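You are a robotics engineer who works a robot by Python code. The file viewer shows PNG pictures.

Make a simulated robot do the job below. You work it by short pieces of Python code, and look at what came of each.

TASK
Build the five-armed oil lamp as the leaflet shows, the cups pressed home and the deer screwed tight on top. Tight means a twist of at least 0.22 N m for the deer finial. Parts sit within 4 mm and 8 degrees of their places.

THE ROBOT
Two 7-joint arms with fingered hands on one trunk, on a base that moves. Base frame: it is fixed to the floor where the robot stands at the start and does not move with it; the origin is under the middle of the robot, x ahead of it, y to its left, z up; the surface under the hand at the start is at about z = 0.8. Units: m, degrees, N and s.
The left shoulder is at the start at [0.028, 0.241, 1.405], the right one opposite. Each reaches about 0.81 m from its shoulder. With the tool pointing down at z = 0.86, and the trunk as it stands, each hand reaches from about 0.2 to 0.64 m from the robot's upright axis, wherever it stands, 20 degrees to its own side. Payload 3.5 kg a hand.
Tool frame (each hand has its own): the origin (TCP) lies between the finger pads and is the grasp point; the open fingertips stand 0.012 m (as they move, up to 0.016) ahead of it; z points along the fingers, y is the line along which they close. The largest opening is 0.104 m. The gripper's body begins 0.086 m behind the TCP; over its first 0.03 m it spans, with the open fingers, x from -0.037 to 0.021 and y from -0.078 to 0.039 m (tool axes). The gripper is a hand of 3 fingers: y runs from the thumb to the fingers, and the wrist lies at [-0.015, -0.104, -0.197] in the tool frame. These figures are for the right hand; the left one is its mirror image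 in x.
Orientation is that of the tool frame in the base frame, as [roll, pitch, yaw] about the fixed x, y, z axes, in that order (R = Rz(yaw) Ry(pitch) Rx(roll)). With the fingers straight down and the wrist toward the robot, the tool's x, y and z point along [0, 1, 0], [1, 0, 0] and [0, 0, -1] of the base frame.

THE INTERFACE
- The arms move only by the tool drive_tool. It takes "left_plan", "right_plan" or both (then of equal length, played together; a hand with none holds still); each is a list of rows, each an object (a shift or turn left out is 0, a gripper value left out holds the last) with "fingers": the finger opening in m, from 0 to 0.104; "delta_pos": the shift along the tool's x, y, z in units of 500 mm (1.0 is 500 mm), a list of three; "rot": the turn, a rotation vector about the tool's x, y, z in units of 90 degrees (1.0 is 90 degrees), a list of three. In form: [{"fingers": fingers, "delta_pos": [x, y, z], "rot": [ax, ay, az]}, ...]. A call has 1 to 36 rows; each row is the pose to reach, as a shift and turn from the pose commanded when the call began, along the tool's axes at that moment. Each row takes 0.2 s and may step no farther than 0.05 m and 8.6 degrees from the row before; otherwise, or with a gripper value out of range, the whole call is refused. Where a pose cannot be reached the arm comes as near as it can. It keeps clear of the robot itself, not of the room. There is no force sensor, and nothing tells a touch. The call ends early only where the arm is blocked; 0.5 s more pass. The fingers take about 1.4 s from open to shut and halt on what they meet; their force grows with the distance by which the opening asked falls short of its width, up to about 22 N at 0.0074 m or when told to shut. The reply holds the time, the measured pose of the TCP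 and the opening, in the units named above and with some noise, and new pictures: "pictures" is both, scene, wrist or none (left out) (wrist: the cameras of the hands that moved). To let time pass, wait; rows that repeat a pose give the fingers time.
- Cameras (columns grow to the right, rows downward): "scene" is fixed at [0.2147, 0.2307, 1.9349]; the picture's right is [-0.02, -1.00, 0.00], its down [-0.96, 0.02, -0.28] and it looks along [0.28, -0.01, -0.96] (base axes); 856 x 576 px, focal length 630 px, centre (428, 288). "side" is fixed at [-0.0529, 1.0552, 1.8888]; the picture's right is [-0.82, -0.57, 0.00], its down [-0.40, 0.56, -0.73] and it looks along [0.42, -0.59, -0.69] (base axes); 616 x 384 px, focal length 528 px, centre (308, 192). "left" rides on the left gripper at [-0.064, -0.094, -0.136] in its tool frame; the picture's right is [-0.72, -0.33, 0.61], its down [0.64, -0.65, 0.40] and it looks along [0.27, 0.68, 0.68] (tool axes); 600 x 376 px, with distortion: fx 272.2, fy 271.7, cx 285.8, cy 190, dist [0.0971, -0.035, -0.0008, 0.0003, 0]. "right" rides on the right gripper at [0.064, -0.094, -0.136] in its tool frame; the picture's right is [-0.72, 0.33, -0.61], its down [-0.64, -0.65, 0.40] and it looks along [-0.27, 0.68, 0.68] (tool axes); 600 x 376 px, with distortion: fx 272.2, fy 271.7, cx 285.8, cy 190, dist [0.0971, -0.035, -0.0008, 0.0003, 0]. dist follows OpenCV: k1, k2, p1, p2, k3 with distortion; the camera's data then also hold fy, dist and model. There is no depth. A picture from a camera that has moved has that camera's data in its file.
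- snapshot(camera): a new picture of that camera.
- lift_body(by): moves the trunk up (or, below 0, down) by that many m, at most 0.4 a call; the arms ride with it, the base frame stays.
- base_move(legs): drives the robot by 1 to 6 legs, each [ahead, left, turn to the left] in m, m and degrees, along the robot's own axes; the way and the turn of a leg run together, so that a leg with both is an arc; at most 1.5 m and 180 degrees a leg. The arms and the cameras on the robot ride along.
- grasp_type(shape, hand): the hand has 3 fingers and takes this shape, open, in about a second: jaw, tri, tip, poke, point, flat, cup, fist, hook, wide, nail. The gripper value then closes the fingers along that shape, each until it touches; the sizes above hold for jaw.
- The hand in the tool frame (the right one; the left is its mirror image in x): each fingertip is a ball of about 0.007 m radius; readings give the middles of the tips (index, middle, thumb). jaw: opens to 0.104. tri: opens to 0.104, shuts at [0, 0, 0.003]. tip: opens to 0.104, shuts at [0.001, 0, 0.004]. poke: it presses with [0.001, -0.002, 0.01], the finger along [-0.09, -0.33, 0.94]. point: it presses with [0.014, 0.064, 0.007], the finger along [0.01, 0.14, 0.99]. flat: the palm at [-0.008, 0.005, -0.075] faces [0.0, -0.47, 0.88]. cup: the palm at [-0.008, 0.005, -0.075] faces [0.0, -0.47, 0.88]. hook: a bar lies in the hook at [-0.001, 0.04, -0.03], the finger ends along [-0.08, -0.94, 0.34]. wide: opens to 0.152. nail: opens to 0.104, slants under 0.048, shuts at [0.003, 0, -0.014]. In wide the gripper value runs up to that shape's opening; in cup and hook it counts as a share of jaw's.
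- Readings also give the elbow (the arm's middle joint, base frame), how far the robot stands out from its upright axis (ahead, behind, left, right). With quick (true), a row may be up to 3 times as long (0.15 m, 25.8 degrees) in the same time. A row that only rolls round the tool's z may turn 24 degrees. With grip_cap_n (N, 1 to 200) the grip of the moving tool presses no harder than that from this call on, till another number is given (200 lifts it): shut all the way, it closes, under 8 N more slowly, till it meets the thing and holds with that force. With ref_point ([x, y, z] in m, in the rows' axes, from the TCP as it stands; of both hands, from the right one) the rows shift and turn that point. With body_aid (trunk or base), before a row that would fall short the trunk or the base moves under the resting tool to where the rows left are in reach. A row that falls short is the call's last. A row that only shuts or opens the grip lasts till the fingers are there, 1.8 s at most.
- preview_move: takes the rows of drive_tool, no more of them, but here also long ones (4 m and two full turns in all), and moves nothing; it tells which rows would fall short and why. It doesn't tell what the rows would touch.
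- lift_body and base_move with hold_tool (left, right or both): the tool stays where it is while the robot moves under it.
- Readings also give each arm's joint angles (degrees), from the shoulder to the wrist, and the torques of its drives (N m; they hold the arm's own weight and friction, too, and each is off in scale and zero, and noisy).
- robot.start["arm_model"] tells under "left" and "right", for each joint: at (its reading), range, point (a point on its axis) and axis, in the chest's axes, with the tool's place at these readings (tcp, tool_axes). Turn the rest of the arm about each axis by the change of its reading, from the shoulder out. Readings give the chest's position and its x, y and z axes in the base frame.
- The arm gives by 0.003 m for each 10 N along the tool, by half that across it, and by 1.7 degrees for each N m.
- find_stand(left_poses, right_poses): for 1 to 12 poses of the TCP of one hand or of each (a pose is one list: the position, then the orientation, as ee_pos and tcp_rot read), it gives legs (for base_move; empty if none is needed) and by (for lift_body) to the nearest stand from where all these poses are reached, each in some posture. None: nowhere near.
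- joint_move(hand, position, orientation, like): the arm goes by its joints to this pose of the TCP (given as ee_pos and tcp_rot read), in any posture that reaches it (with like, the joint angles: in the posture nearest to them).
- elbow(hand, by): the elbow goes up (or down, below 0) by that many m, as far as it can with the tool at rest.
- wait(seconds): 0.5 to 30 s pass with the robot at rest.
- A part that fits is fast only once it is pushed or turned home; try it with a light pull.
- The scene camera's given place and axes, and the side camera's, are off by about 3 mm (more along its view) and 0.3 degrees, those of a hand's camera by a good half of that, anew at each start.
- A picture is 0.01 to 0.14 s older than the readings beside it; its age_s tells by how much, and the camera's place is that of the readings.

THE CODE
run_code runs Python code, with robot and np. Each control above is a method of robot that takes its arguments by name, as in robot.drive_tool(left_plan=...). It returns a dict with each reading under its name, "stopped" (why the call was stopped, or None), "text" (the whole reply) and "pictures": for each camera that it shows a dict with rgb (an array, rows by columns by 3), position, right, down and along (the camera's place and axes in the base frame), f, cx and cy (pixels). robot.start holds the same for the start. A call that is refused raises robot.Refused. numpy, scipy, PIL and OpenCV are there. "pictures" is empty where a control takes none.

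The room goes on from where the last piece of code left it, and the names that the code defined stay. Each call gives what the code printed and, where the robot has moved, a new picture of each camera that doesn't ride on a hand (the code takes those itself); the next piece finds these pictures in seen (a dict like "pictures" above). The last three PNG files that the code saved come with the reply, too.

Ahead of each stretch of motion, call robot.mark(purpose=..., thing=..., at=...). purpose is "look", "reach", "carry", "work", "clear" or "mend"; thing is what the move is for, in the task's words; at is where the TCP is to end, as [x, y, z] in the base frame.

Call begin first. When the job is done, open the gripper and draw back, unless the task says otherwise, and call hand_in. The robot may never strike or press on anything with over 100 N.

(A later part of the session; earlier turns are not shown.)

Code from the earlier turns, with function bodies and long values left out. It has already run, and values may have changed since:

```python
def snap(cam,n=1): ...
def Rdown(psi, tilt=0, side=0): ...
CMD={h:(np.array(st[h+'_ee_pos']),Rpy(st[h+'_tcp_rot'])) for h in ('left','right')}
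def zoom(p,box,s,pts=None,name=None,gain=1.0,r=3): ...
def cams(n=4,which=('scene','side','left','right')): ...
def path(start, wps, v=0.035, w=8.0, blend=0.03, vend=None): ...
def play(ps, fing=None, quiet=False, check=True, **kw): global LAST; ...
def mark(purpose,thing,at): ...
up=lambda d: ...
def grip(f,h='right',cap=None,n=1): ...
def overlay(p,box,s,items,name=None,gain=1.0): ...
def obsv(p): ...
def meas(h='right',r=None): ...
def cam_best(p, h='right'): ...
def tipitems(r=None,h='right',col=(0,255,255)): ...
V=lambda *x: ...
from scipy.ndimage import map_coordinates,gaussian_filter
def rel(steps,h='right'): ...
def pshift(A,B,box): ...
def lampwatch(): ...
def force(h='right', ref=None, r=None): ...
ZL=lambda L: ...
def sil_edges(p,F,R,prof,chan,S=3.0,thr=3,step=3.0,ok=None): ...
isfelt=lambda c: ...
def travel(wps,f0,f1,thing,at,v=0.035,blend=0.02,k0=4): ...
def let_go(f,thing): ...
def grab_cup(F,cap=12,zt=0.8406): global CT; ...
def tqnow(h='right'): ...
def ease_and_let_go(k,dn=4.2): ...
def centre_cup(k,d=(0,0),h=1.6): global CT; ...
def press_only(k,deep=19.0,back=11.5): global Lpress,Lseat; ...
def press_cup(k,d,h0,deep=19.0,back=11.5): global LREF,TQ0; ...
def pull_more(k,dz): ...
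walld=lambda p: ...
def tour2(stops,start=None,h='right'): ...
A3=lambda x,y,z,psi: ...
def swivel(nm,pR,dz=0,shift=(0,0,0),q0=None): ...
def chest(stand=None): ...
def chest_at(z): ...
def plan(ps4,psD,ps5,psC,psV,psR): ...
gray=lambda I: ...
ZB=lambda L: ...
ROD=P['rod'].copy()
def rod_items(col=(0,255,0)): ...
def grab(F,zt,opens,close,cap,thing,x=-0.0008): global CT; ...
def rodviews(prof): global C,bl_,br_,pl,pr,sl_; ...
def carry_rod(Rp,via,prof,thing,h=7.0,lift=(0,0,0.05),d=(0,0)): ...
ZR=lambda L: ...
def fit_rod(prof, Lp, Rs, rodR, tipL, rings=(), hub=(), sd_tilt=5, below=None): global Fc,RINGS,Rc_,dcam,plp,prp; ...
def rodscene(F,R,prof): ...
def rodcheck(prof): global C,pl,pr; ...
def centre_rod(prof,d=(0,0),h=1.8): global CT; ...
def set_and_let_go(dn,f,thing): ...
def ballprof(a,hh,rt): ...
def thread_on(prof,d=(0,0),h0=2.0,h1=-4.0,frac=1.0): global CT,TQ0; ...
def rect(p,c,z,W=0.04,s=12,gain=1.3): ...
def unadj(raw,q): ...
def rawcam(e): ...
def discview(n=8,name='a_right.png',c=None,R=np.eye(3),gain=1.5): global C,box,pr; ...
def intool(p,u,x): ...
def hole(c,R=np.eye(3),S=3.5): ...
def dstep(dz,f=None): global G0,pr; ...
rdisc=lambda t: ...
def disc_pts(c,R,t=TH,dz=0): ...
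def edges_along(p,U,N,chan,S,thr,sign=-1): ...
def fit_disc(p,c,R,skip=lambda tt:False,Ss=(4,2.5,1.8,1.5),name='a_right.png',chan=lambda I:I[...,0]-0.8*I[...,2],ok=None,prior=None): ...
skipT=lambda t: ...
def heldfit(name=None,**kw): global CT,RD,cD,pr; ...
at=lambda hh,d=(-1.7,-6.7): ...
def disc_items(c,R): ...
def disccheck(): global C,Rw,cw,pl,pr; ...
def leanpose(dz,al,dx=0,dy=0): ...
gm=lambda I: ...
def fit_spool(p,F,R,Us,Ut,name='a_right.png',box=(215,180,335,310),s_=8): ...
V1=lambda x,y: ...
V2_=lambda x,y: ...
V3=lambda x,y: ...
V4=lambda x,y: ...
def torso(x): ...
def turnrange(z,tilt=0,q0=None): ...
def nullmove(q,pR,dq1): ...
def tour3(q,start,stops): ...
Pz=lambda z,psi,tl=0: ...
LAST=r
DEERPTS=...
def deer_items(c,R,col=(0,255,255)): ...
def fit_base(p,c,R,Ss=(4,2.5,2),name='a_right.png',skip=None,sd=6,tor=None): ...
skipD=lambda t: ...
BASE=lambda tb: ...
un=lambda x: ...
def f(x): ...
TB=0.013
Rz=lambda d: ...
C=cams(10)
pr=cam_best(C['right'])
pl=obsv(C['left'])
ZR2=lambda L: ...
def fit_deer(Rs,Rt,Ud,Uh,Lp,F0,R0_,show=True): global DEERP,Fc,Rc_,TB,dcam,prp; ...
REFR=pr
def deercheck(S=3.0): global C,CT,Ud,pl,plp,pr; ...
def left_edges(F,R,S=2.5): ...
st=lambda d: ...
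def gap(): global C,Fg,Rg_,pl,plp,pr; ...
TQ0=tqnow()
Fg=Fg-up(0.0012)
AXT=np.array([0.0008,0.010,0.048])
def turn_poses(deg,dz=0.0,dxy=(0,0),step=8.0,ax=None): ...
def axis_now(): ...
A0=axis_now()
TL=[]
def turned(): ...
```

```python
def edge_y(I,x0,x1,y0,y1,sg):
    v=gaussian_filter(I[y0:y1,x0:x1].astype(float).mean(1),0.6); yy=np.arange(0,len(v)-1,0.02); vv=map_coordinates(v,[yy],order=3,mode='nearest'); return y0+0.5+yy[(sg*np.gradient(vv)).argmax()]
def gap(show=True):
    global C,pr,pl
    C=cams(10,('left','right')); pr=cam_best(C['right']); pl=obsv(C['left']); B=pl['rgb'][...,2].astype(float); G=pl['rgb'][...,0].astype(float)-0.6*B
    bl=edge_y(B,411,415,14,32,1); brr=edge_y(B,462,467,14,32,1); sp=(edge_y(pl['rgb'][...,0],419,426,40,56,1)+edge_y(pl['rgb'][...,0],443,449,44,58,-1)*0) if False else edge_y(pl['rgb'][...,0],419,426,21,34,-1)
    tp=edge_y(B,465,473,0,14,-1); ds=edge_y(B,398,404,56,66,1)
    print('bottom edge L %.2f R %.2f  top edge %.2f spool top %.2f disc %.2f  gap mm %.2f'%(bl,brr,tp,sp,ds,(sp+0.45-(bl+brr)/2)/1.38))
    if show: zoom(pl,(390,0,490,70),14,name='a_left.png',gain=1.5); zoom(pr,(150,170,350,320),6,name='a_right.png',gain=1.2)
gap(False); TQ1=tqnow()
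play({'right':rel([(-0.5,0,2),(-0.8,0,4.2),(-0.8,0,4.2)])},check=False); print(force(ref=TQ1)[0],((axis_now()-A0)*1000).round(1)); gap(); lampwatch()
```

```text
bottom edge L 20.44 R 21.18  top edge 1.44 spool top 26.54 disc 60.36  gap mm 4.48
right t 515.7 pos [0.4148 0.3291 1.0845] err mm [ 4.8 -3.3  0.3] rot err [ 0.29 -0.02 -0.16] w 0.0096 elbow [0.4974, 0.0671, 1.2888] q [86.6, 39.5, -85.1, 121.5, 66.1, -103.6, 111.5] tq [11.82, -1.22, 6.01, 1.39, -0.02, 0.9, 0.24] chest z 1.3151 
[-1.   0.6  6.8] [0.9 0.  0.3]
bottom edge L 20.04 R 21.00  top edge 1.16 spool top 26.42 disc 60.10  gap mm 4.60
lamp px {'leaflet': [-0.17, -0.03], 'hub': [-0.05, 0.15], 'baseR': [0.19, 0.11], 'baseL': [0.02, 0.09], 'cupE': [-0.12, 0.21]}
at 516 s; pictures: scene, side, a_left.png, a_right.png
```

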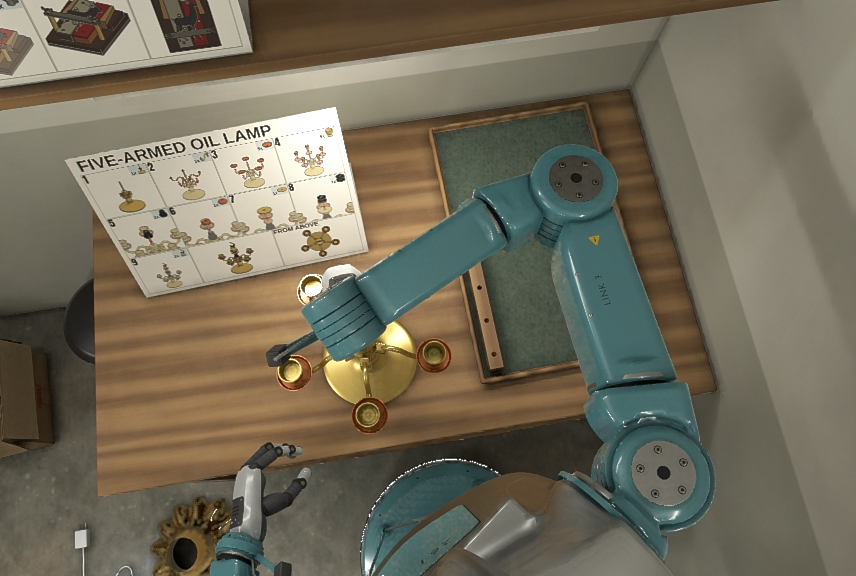

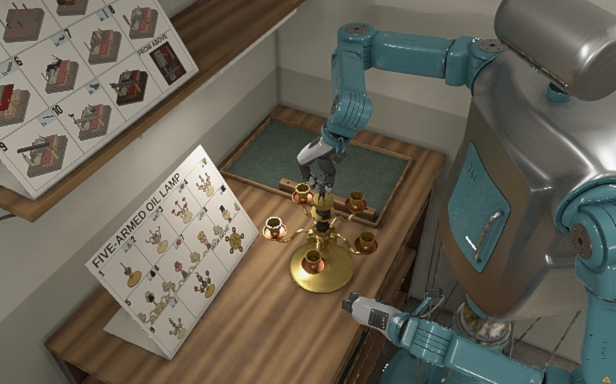

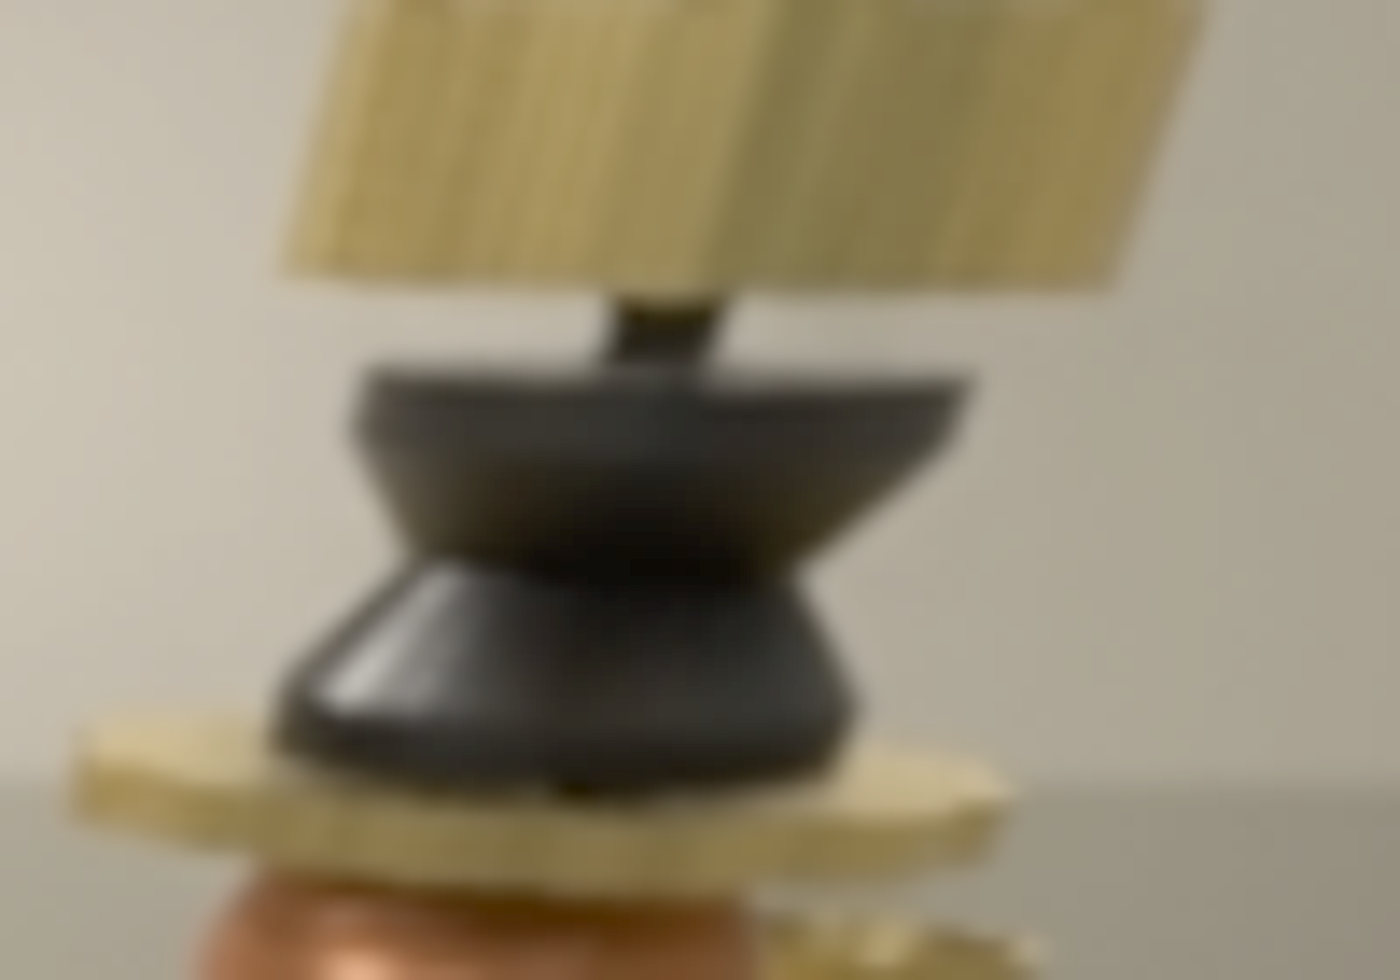

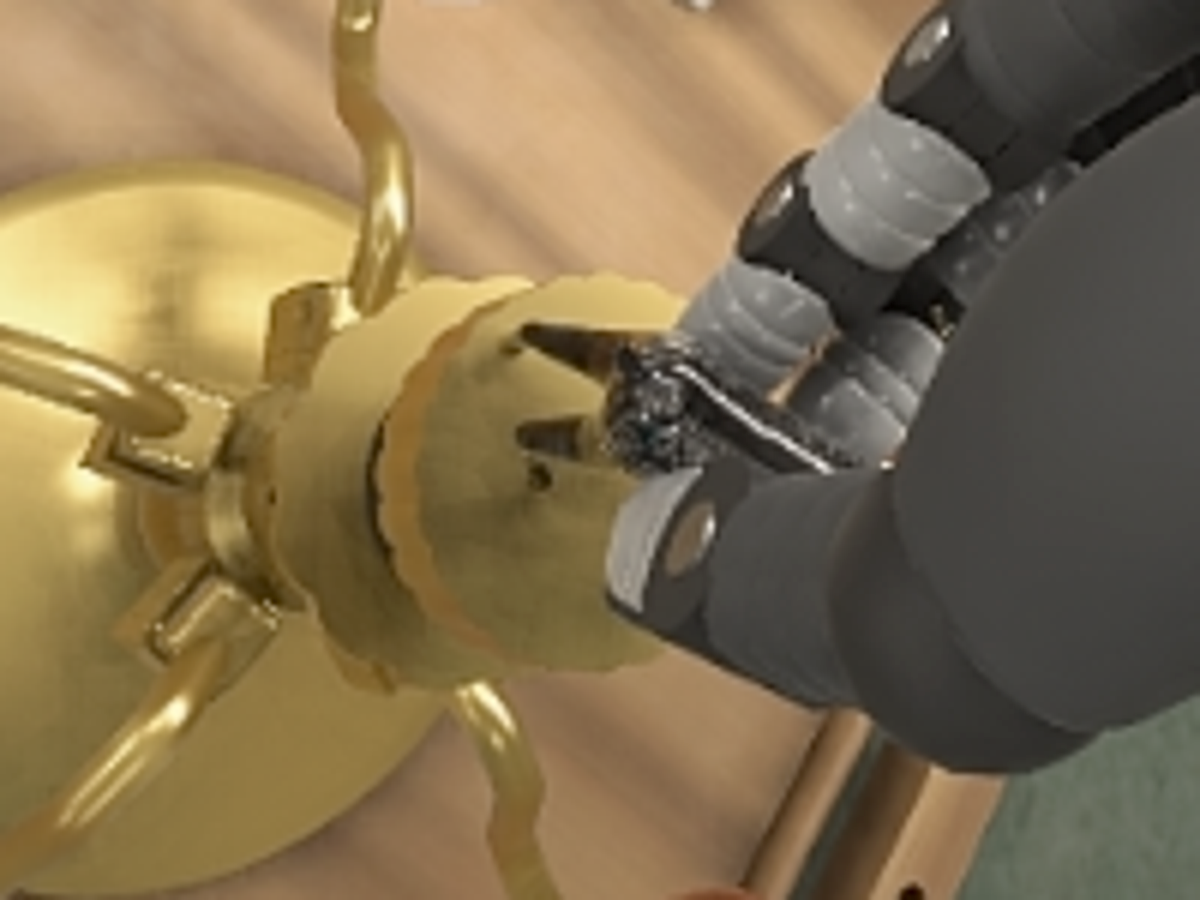

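```python
play({'right':rel([(0,0,2),(0,0,2)])},check=False); print(force(ref=TQ1)[0],((axis_now()-A0)*1000).round(1),LAST['right_fingertips']); gap(); lampwatch()
```

```text
right t 516.5 pos [0.4148 0.3284 1.0853] err mm [ 4.7 -4.  -0.9] rot err [-0.02  0.08 -0.39] w 0.0096 elbow [0.5009, 0.0657, 1.2969] q [88.4, 39.4, -87.0, 121.2, 67.1, -102.5, 112.0] tq [14.05, -1.94, 6.98, 1.24, -0.32, 0.84, 0.31] chest z 1.3157 
[-0.4  1.  10.2] [ 0.8 -0.9  1. ] [[0.0062, 0.0106, 0.0041], [-0.0113, 0.0121, 0.0038], [0.0008, -0.015, 0.0035]]
bottom edge L 20.26 R 21.20  top edge 1.50 spool top 26.48 disc 60.32  gap mm 4.49
lamp px {'leaflet': [-0.07, 0.05], 'hub': [-0.15, 0.13], 'baseR': [-0.0, -0.06], 'baseL': [-0.06, -0.07], 'cupE': [-0.06, 0.2]}
at 517 s; pictures: scene, side, a_left.png, a_right.png
```

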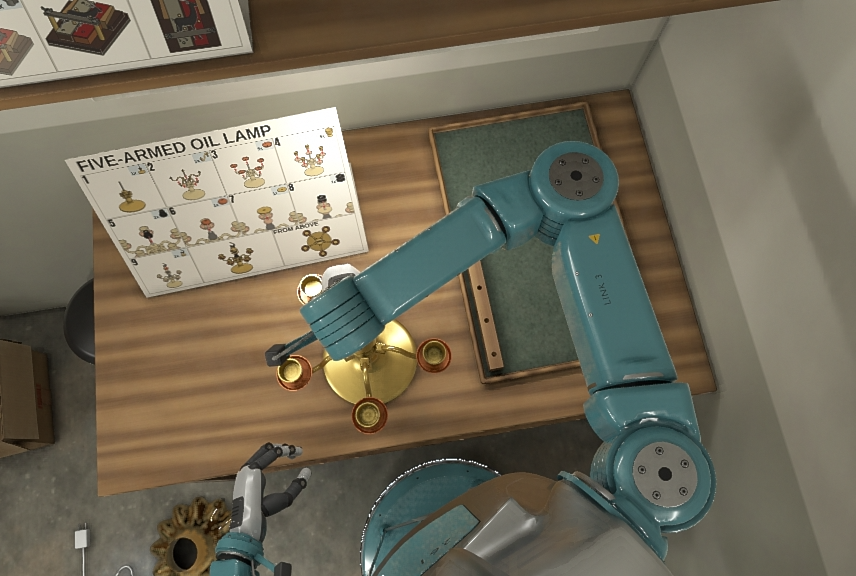

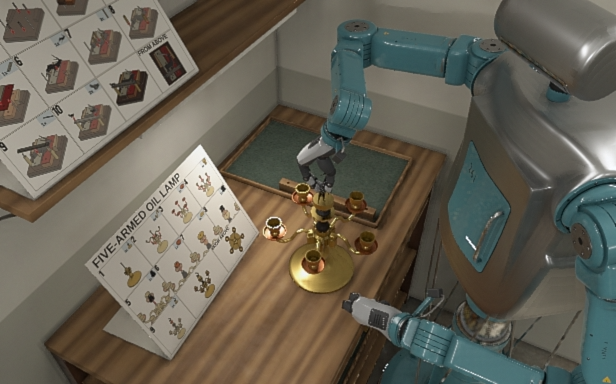

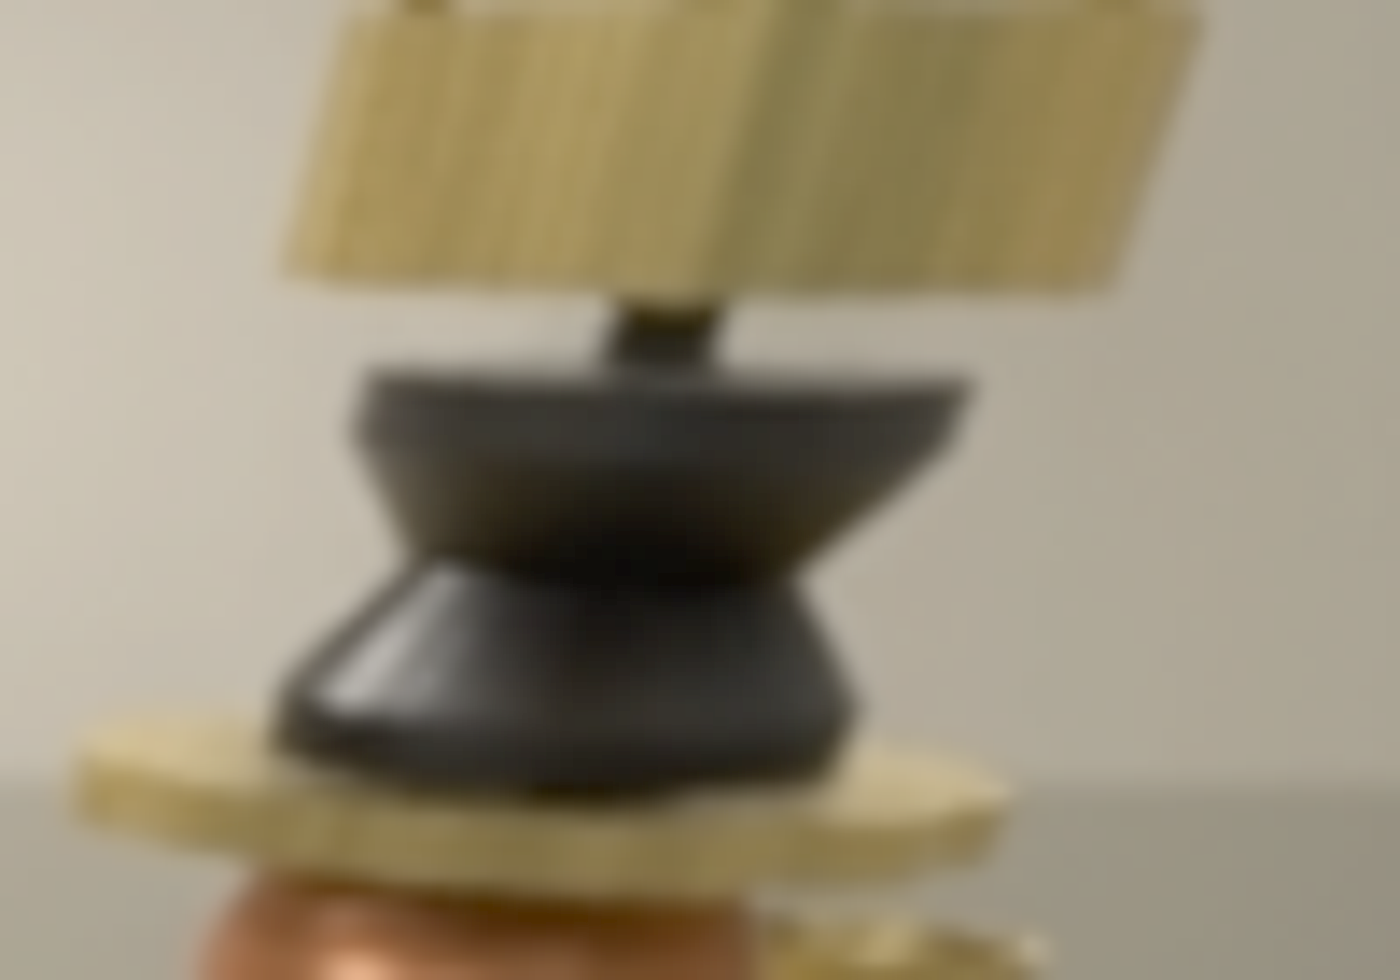

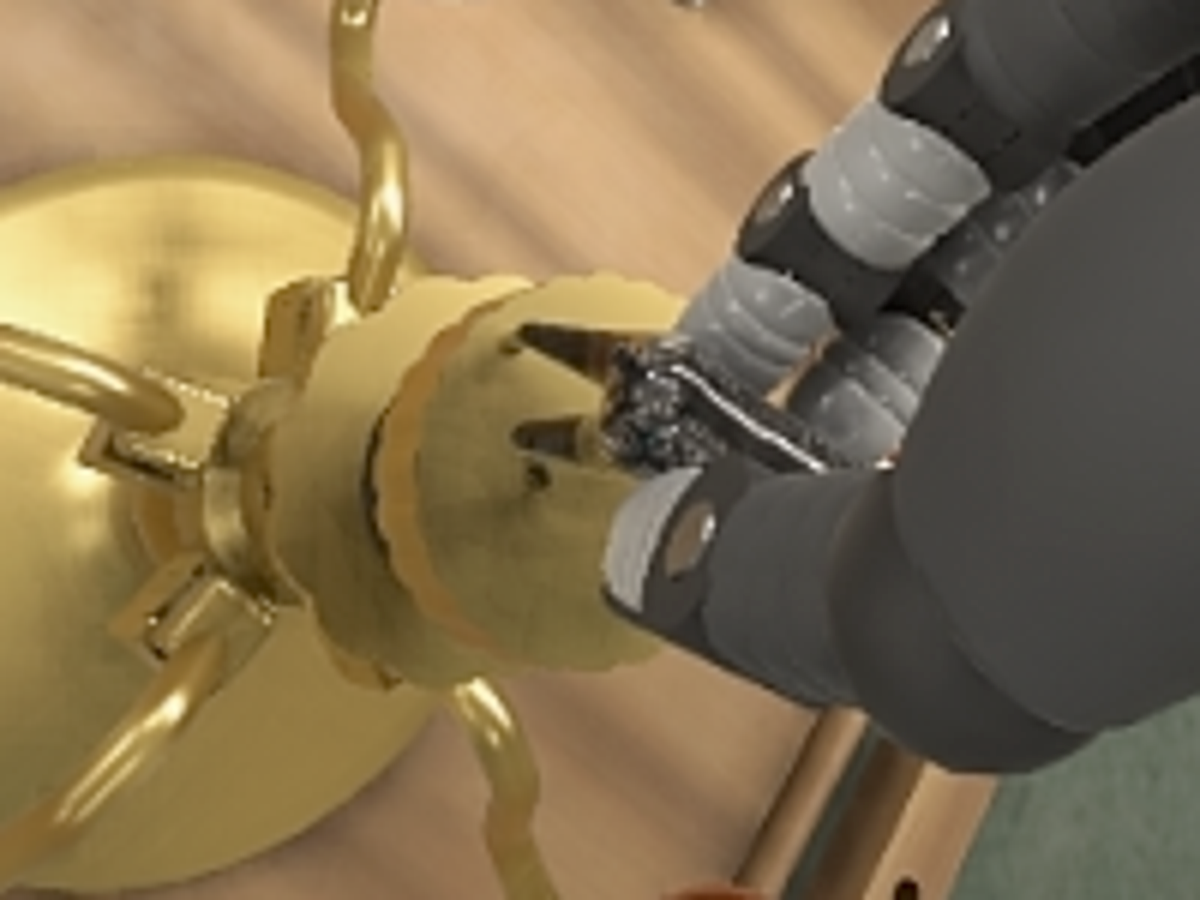

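```python
p0,R0=CMD['right']; PIV=p0+R0@AXT-up(0.004); psi_of=lambda R:np.degrees(np.arctan2(R[1,1],R[0,1])); psi0=psi_of(R0); print(psi0,PIV)
YO=0.001
def upr(psi,dz=0,dxy=(0,0)):
    R=Rdown(psi); return (PIV+np.array([dxy[0],dxy[1],49.5+dz])/1000+R[:,1]*YO,R)
PSI=psi0+6+180
pa=(p0-up(0.003),R0); pb=upr(psi0); mid=path(pa,[pb],w=7.9,blend=0)
rolls=[upr(psi0+(PSI-psi0)*t) for t in np.cumsum([0.6,1,1,1,1,1,1,1,0.6])/8.2]
ps=[pa,pa]+mid+rolls; print(len(mid),len(ps))
tour3(np.array(LAST['right_joint angles']),CMD['right'],[('back',[pa,pb]+rolls),('turn',[upr(PSI-90),upr(PSI-180)]),('back',[upr(PSI-90),upr(PSI)])])
mark('reach','deer finial',ps[-1][0])
r=play({'right':ps},{'right':[0.072]*len(ps)}); print(r['right_fingertips'])
gap(); lampwatch()
DC_=np.r_[ROD[:2],ROD[2]-0.0038+0.0135]; Rdeer=Rz(PSI+90)
box=(170,160,370,320); overlay(pr,box,6,deer_items(DC_,Rdeer)+tipitems(),'a_right.png',gain=1.2)
```

```text
9.507832208905901 [0.4076 0.3311 1.0333]
2 13
  back   maxerr 0.2 marg 7 wall: elbow 0.231 wrist 0.506 [  91.   34.  -93.   86.  125.  -93. -101.] elbow [0.5  0.09 1.3 ]
  turn   maxerr 0.2 marg 7 wall: elbow 0.232 wrist 0.506 [  94.   36.  -98.  132.   54. -104.  121.] elbow [0.5  0.08 1.31]
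  back   maxerr 0.2 marg 7 wall: elbow 0.233 wrist 0.506 [  93.   34.  -97.   86.  127.  -91. -102.] elbow [0.5  0.1  1.31]
right t 519.8 pos [0.4106 0.328  1.0835] err mm [ 4.  -2.8  0.8] rot err [-0.11  0.41  0.02] w 0.0713 elbow [0.4944, 0.0913, 1.297] q [89.4, 34.5, -91.1, 84.8, 123.7, -94.5, -101.8] tq [13.85, -0.25, 4.84, 0.97, 0.5, -0.1, 0.21] chest z 1.3163 
[[0.0061, 0.043, 0.0039], [-0.0106, 0.0436, 0.0039], [0.0001, -0.0437, 0.0033]]
bottom edge L 20.28 R 21.24  top edge 1.24 spool top 26.46 disc 60.12  gap mm 4.46
lamp px {'leaflet': [0.18, -0.07], 'hub': [-0.36, -0.02], 'baseR': [-0.38, -0.36], 'baseL': [-0.28, -0.3], 'cupE': [-0.12, 0.05]}
at 520 s; pictures: scene, side, a_left.png, a_right.png
```

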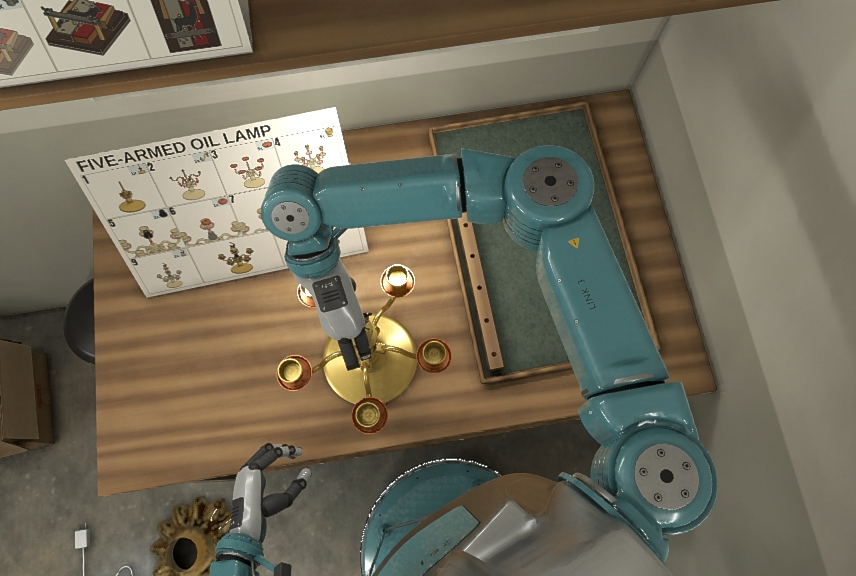

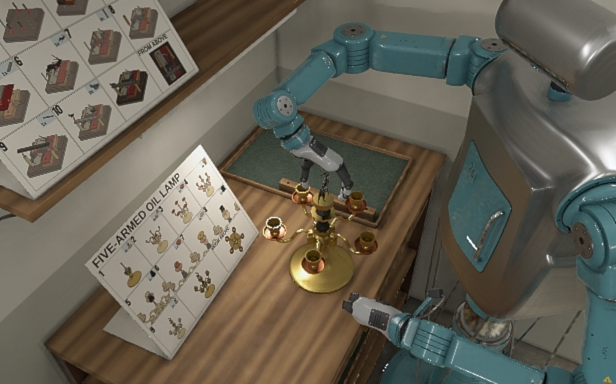

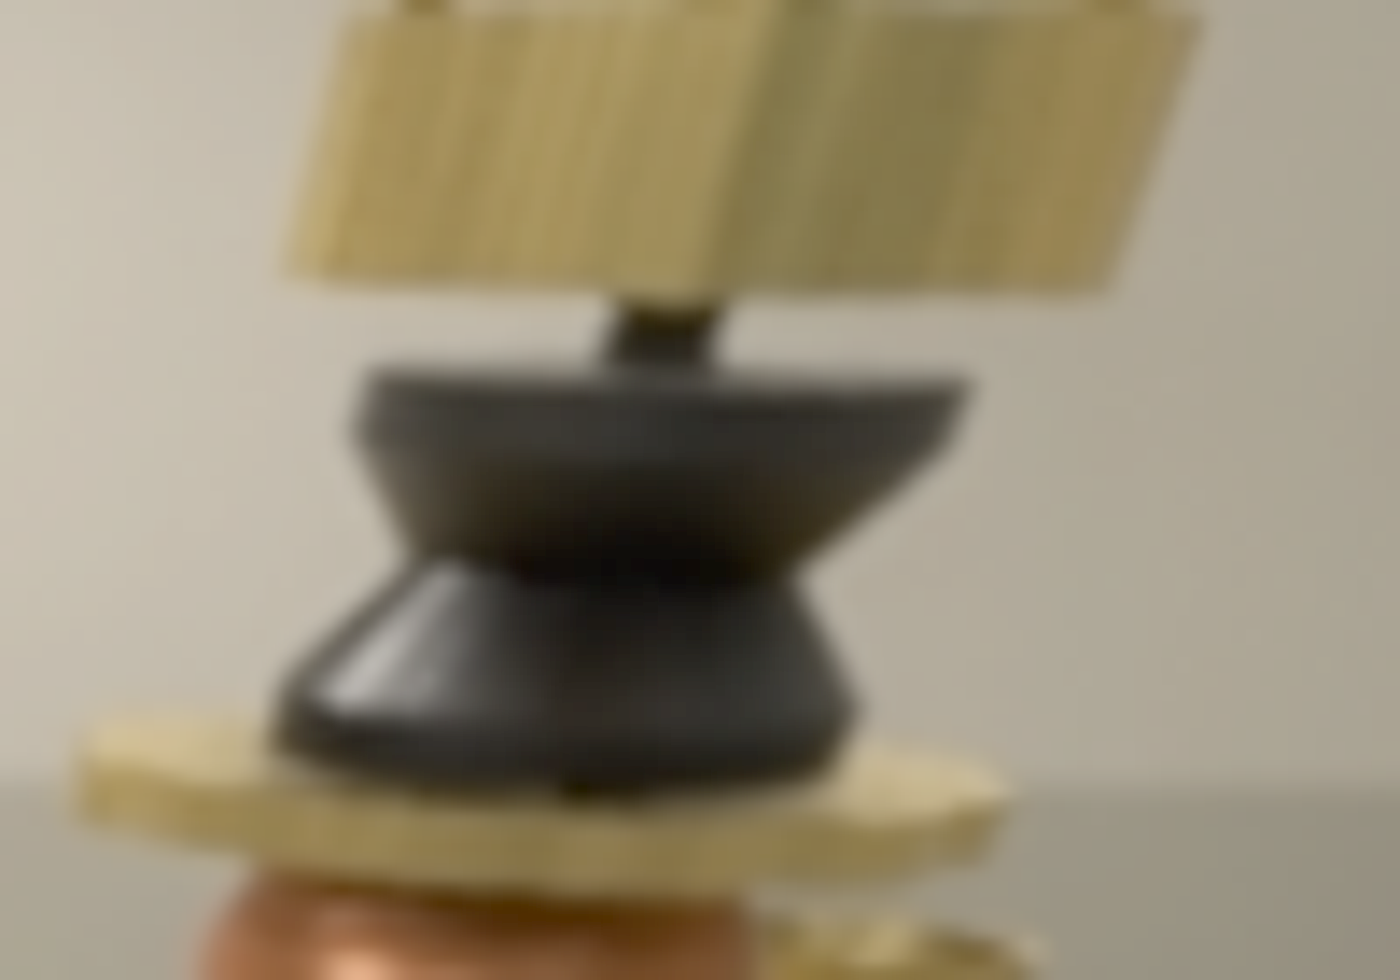

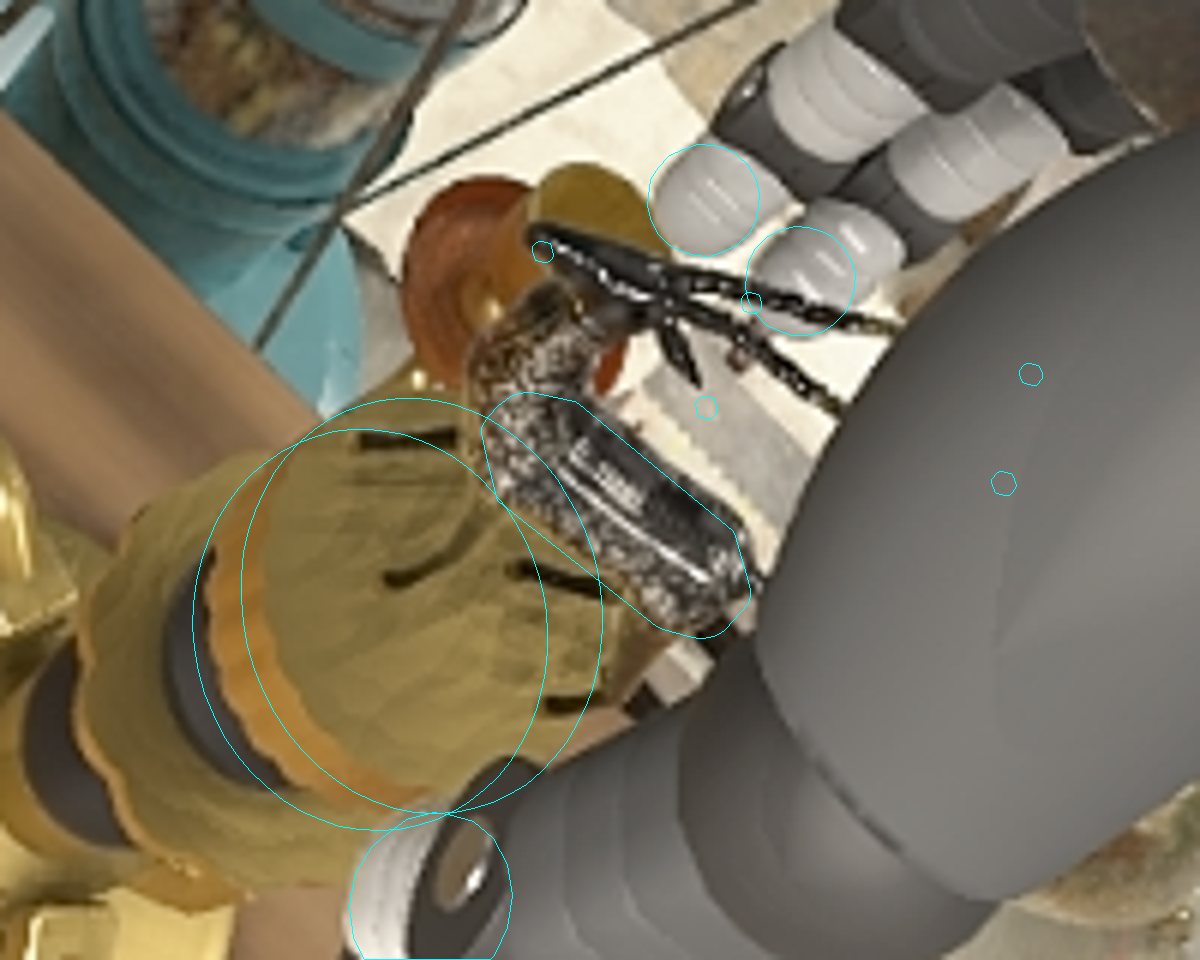

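```python
gap()
print(LAST['text'])
print(YO, AXT)
ps=snap('scene',4); zoom(ps,(300,180,480,330),6,name='a_scene.png')
pm,Rm=meas('right'); print(pm, psi_of(Rm))
```

```text
bottom edge L 20.26 R 21.22  top edge 1.66 spool top 26.44 disc 60.14  gap mm 4.46
time: 519.8
left_ee_pos: [0.2296, 0.4289, 0.9161]
left_tcp_rot: [166.8, 44.8, 108.3]
left_width: 0.0172
left_shape: jaw
left_fingertips: [[-0.0056, 0.0174, 0.0037], [0.0112, 0.017, 0.0038], [0.0015, -0.0181, 0.0032]]
left_joint angles: [-6.3, 26.5, -26.6, 114.0, 52.8, -36.3, 13.4]
left_joint torques: [4.03, 2.36, 1.71, 5.5, 0.29, 0.58, -0.03]
left_elbow: [-0.2247, 0.4497, 1.0401]
right_ee_pos: [0.4104, 0.3293, 1.0826]
right_tcp_rot: [179.6, 0.0, -74.5]
right_width: 0.0713
right_shape: jaw
right_fingertips: [[0.0061, 0.043, 0.0039], [-0.0106, 0.0436, 0.0039], [0.0001, -0.0437, 0.0033]]
right_joint angles: [89.4, 34.5, -91.1, 84.8, 123.7, -94.5, -101.8]
right_joint torques: [13.85, -0.25, 4.84, 0.97, 0.5, -0.1, 0.21]
right_elbow: [0.4944, 0.0913, 1.297]
right joints allow a turn about the tool's z of: [240.0, -90.0]
trunk travel left (down, up): [-0.41, 0.344]
robot x, y, heading: [0.0061, 0.1708, 42.8]
stands out: [0.564, 0.24, 0.435, 0.453]
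chest position: [0.0233, 0.1829, 1.3163]
chest axes: [[0.7314, 0.6797, -0.0555], [-0.6807, 0.7325, 0.0001], [0.0407, 0.0377, 0.9985]]
0.001 [0.0008 0.01   0.048 ]
[0.4106 0.328  1.0835] -164.46887179317025
at 520 s; pictures: a_left.png, a_right.png, a_scene.png
```

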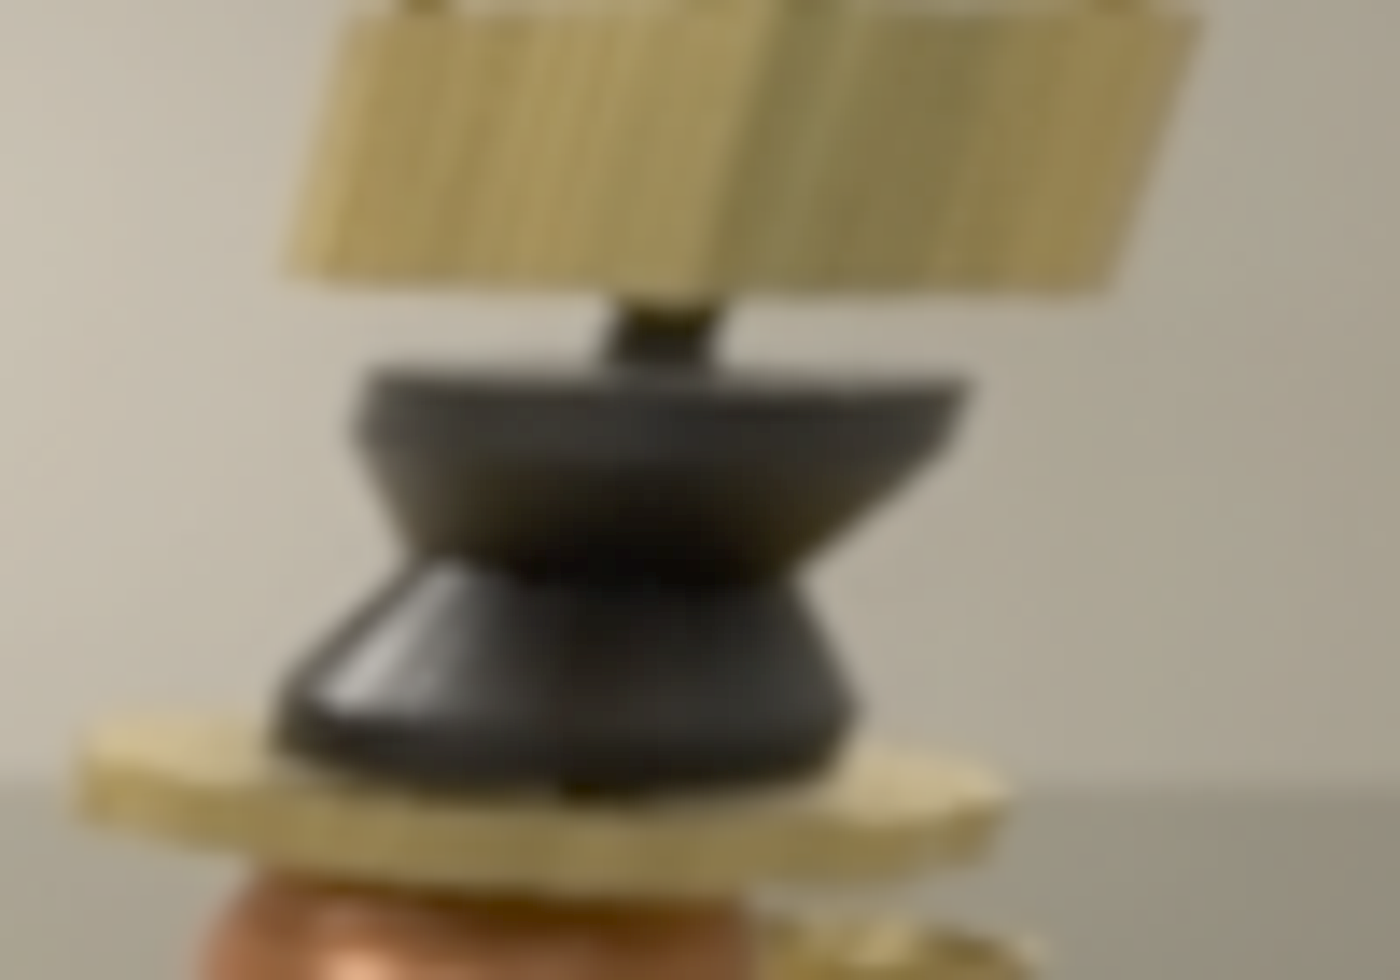

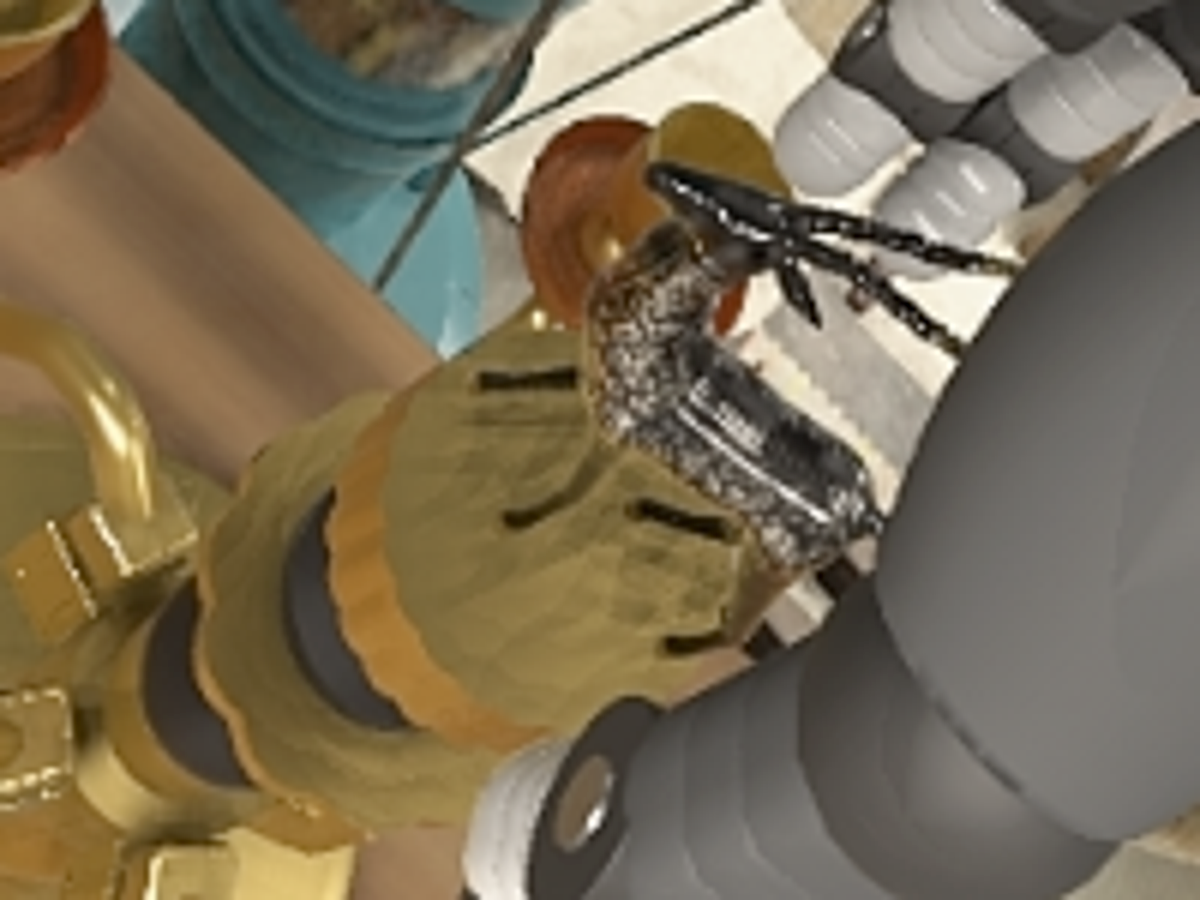

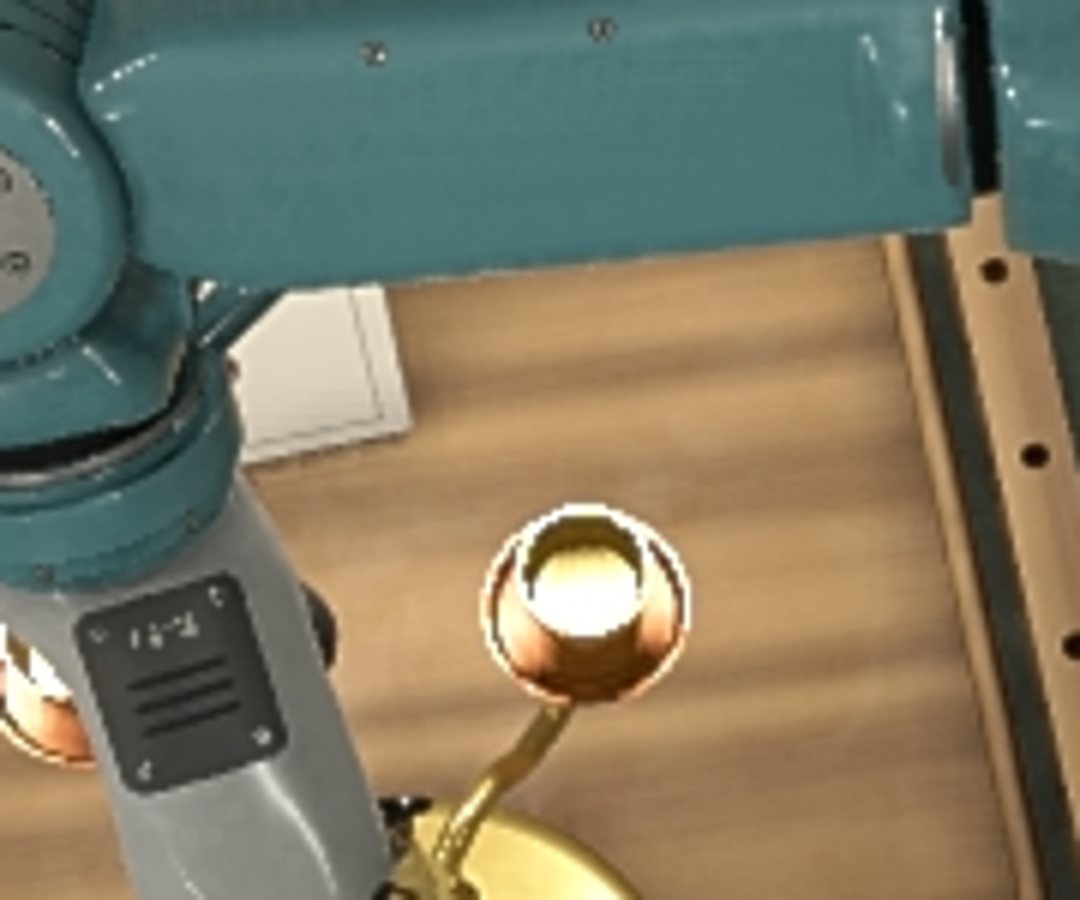

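```python
pm,Rm=meas('right')
print(TB, DEERPTS)
Rd=Rz(PSI+90)
its=[]
for col,dy in [((0,255,255),0.0),((255,0,255),0.003)]:
    c=np.array([pm[0],pm[1],1.0335+TB])+Rm[:,1]*dy
    its+=deer_items(c,Rd,col)
overlay(pr,(170,180,330,310),8,its,name='a_right.png',gain=1.2)
print(Rm.T@(ROD-pm))
```

```text
0.012458499708751144 [[ 0.0276  0.      0.06  ]
 [ 0.0095  0.0065  0.066 ]
 [ 0.0095 -0.0065  0.066 ]
 [-0.01    0.0062  0.083 ]
 [-0.01   -0.0062  0.083 ]
 [ 0.      0.004   0.077 ]
 [ 0.     -0.004   0.077 ]
 [ 0.015   0.      0.065 ]
 [-0.022   0.      0.042 ]
 [-0.015   0.      0.0355]
 [ 0.      0.      0.0355]
 [ 0.012   0.      0.0355]
 [ 0.017   0.      0.048 ]]
[ 0.0014 -0.0034  0.0459]
at 520 s; pictures: a_right.png
```

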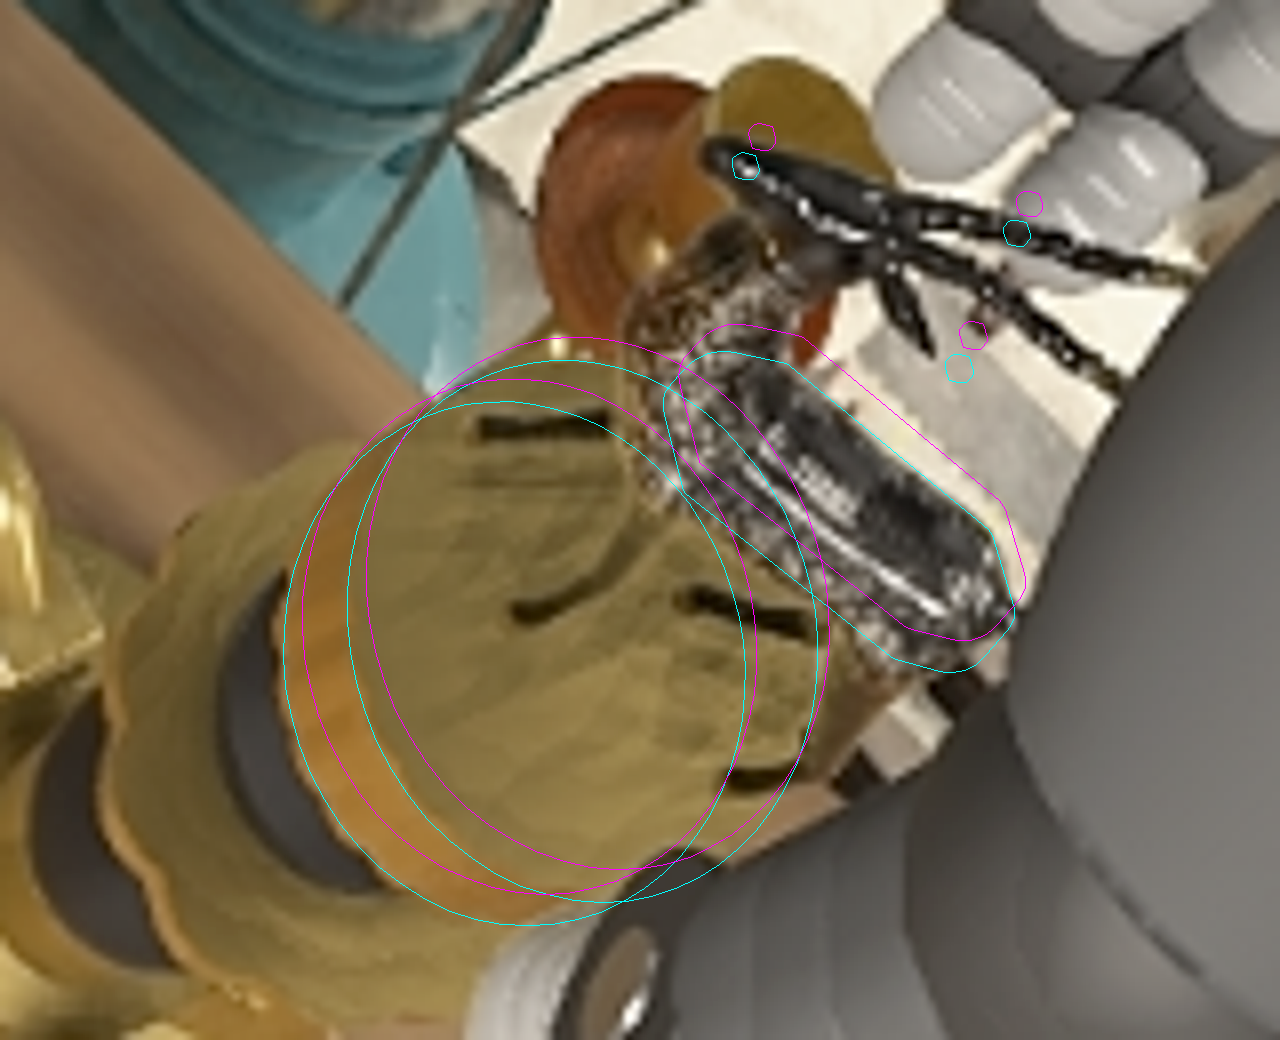

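```python
mark('reach','deer finial',CMD['right'][0])
grip(0.003,cap=14)
TQ=tqnow()
def stroke(p0,p1,feed,step=15.0):
    global PIV
    n=int(np.ceil(abs(p1-p0)/step)); ps=[upr(p0+(p1-p0)*t,-feed*t) for t in np.arange(1,n+1)/n]
    mark('work','deer finial',ps[-1][0])
    r=play({'right':ps}); PIV=PIV-up(feed/1000); return r
print(np.round(upr(PSI)[0]-CMD['right'][0],4))
stroke(PSI,PSI-180,0.75)
PSI_END=PSI-180
print(tqnow(),meas('right')[0]); gap(); lampwatch()
```

```text
right t 522.9 pos [0.4107 0.3287 1.0832] err mm [ 4.1 -2.1  0.5] rot err [-0.19  0.23 -0.2 ] w 0.0077 elbow [0.4944, 0.0913, 1.297] q [89.4, 34.5, -91.2, 84.9, 123.6, -94.4, -101.6] tq [14.31, 0.68, 5.33, 0.28, 0.37, -0.55, 0.21] chest z 1.3162 
tips [[0.0066, 0.0106, 0.0033], [-0.0115, 0.0099, 0.0031], [0.0005, -0.0148, 0.0029]]
[0. 0. 0.]
right t 525.9 pos [0.4148 0.3278 1.0818] err mm [ 6.2 -3.5 -0.2] rot err [ 0.15  0.22 -0.05] w 0.0077 elbow [0.5012, 0.0731, 1.3066] q [93.0, 38.1, -97.0, 131.8, 53.1, -103.7, 119.0] tq [11.4, -3.68, 6.07, 1.38, -0.68, 1.39, 0.43] chest z 1.313 
[11.4  -3.68  6.07  1.38 -0.68  1.39  0.43] [0.4148 0.3278 1.0818]
bottom edge L 21.68 R 22.54  top edge 1.46 spool top 26.64 disc 60.66  gap mm 3.61
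lamp px {'leaflet': [-0.19, 0.27], 'hub': [-0.13, 0.1], 'baseR': [0.33, -0.09], 'baseL': [-0.07, -0.09], 'cupE': [-0.16, 0.24]}
at 526 s; pictures: scene, side, a_left.png, a_right.png
```

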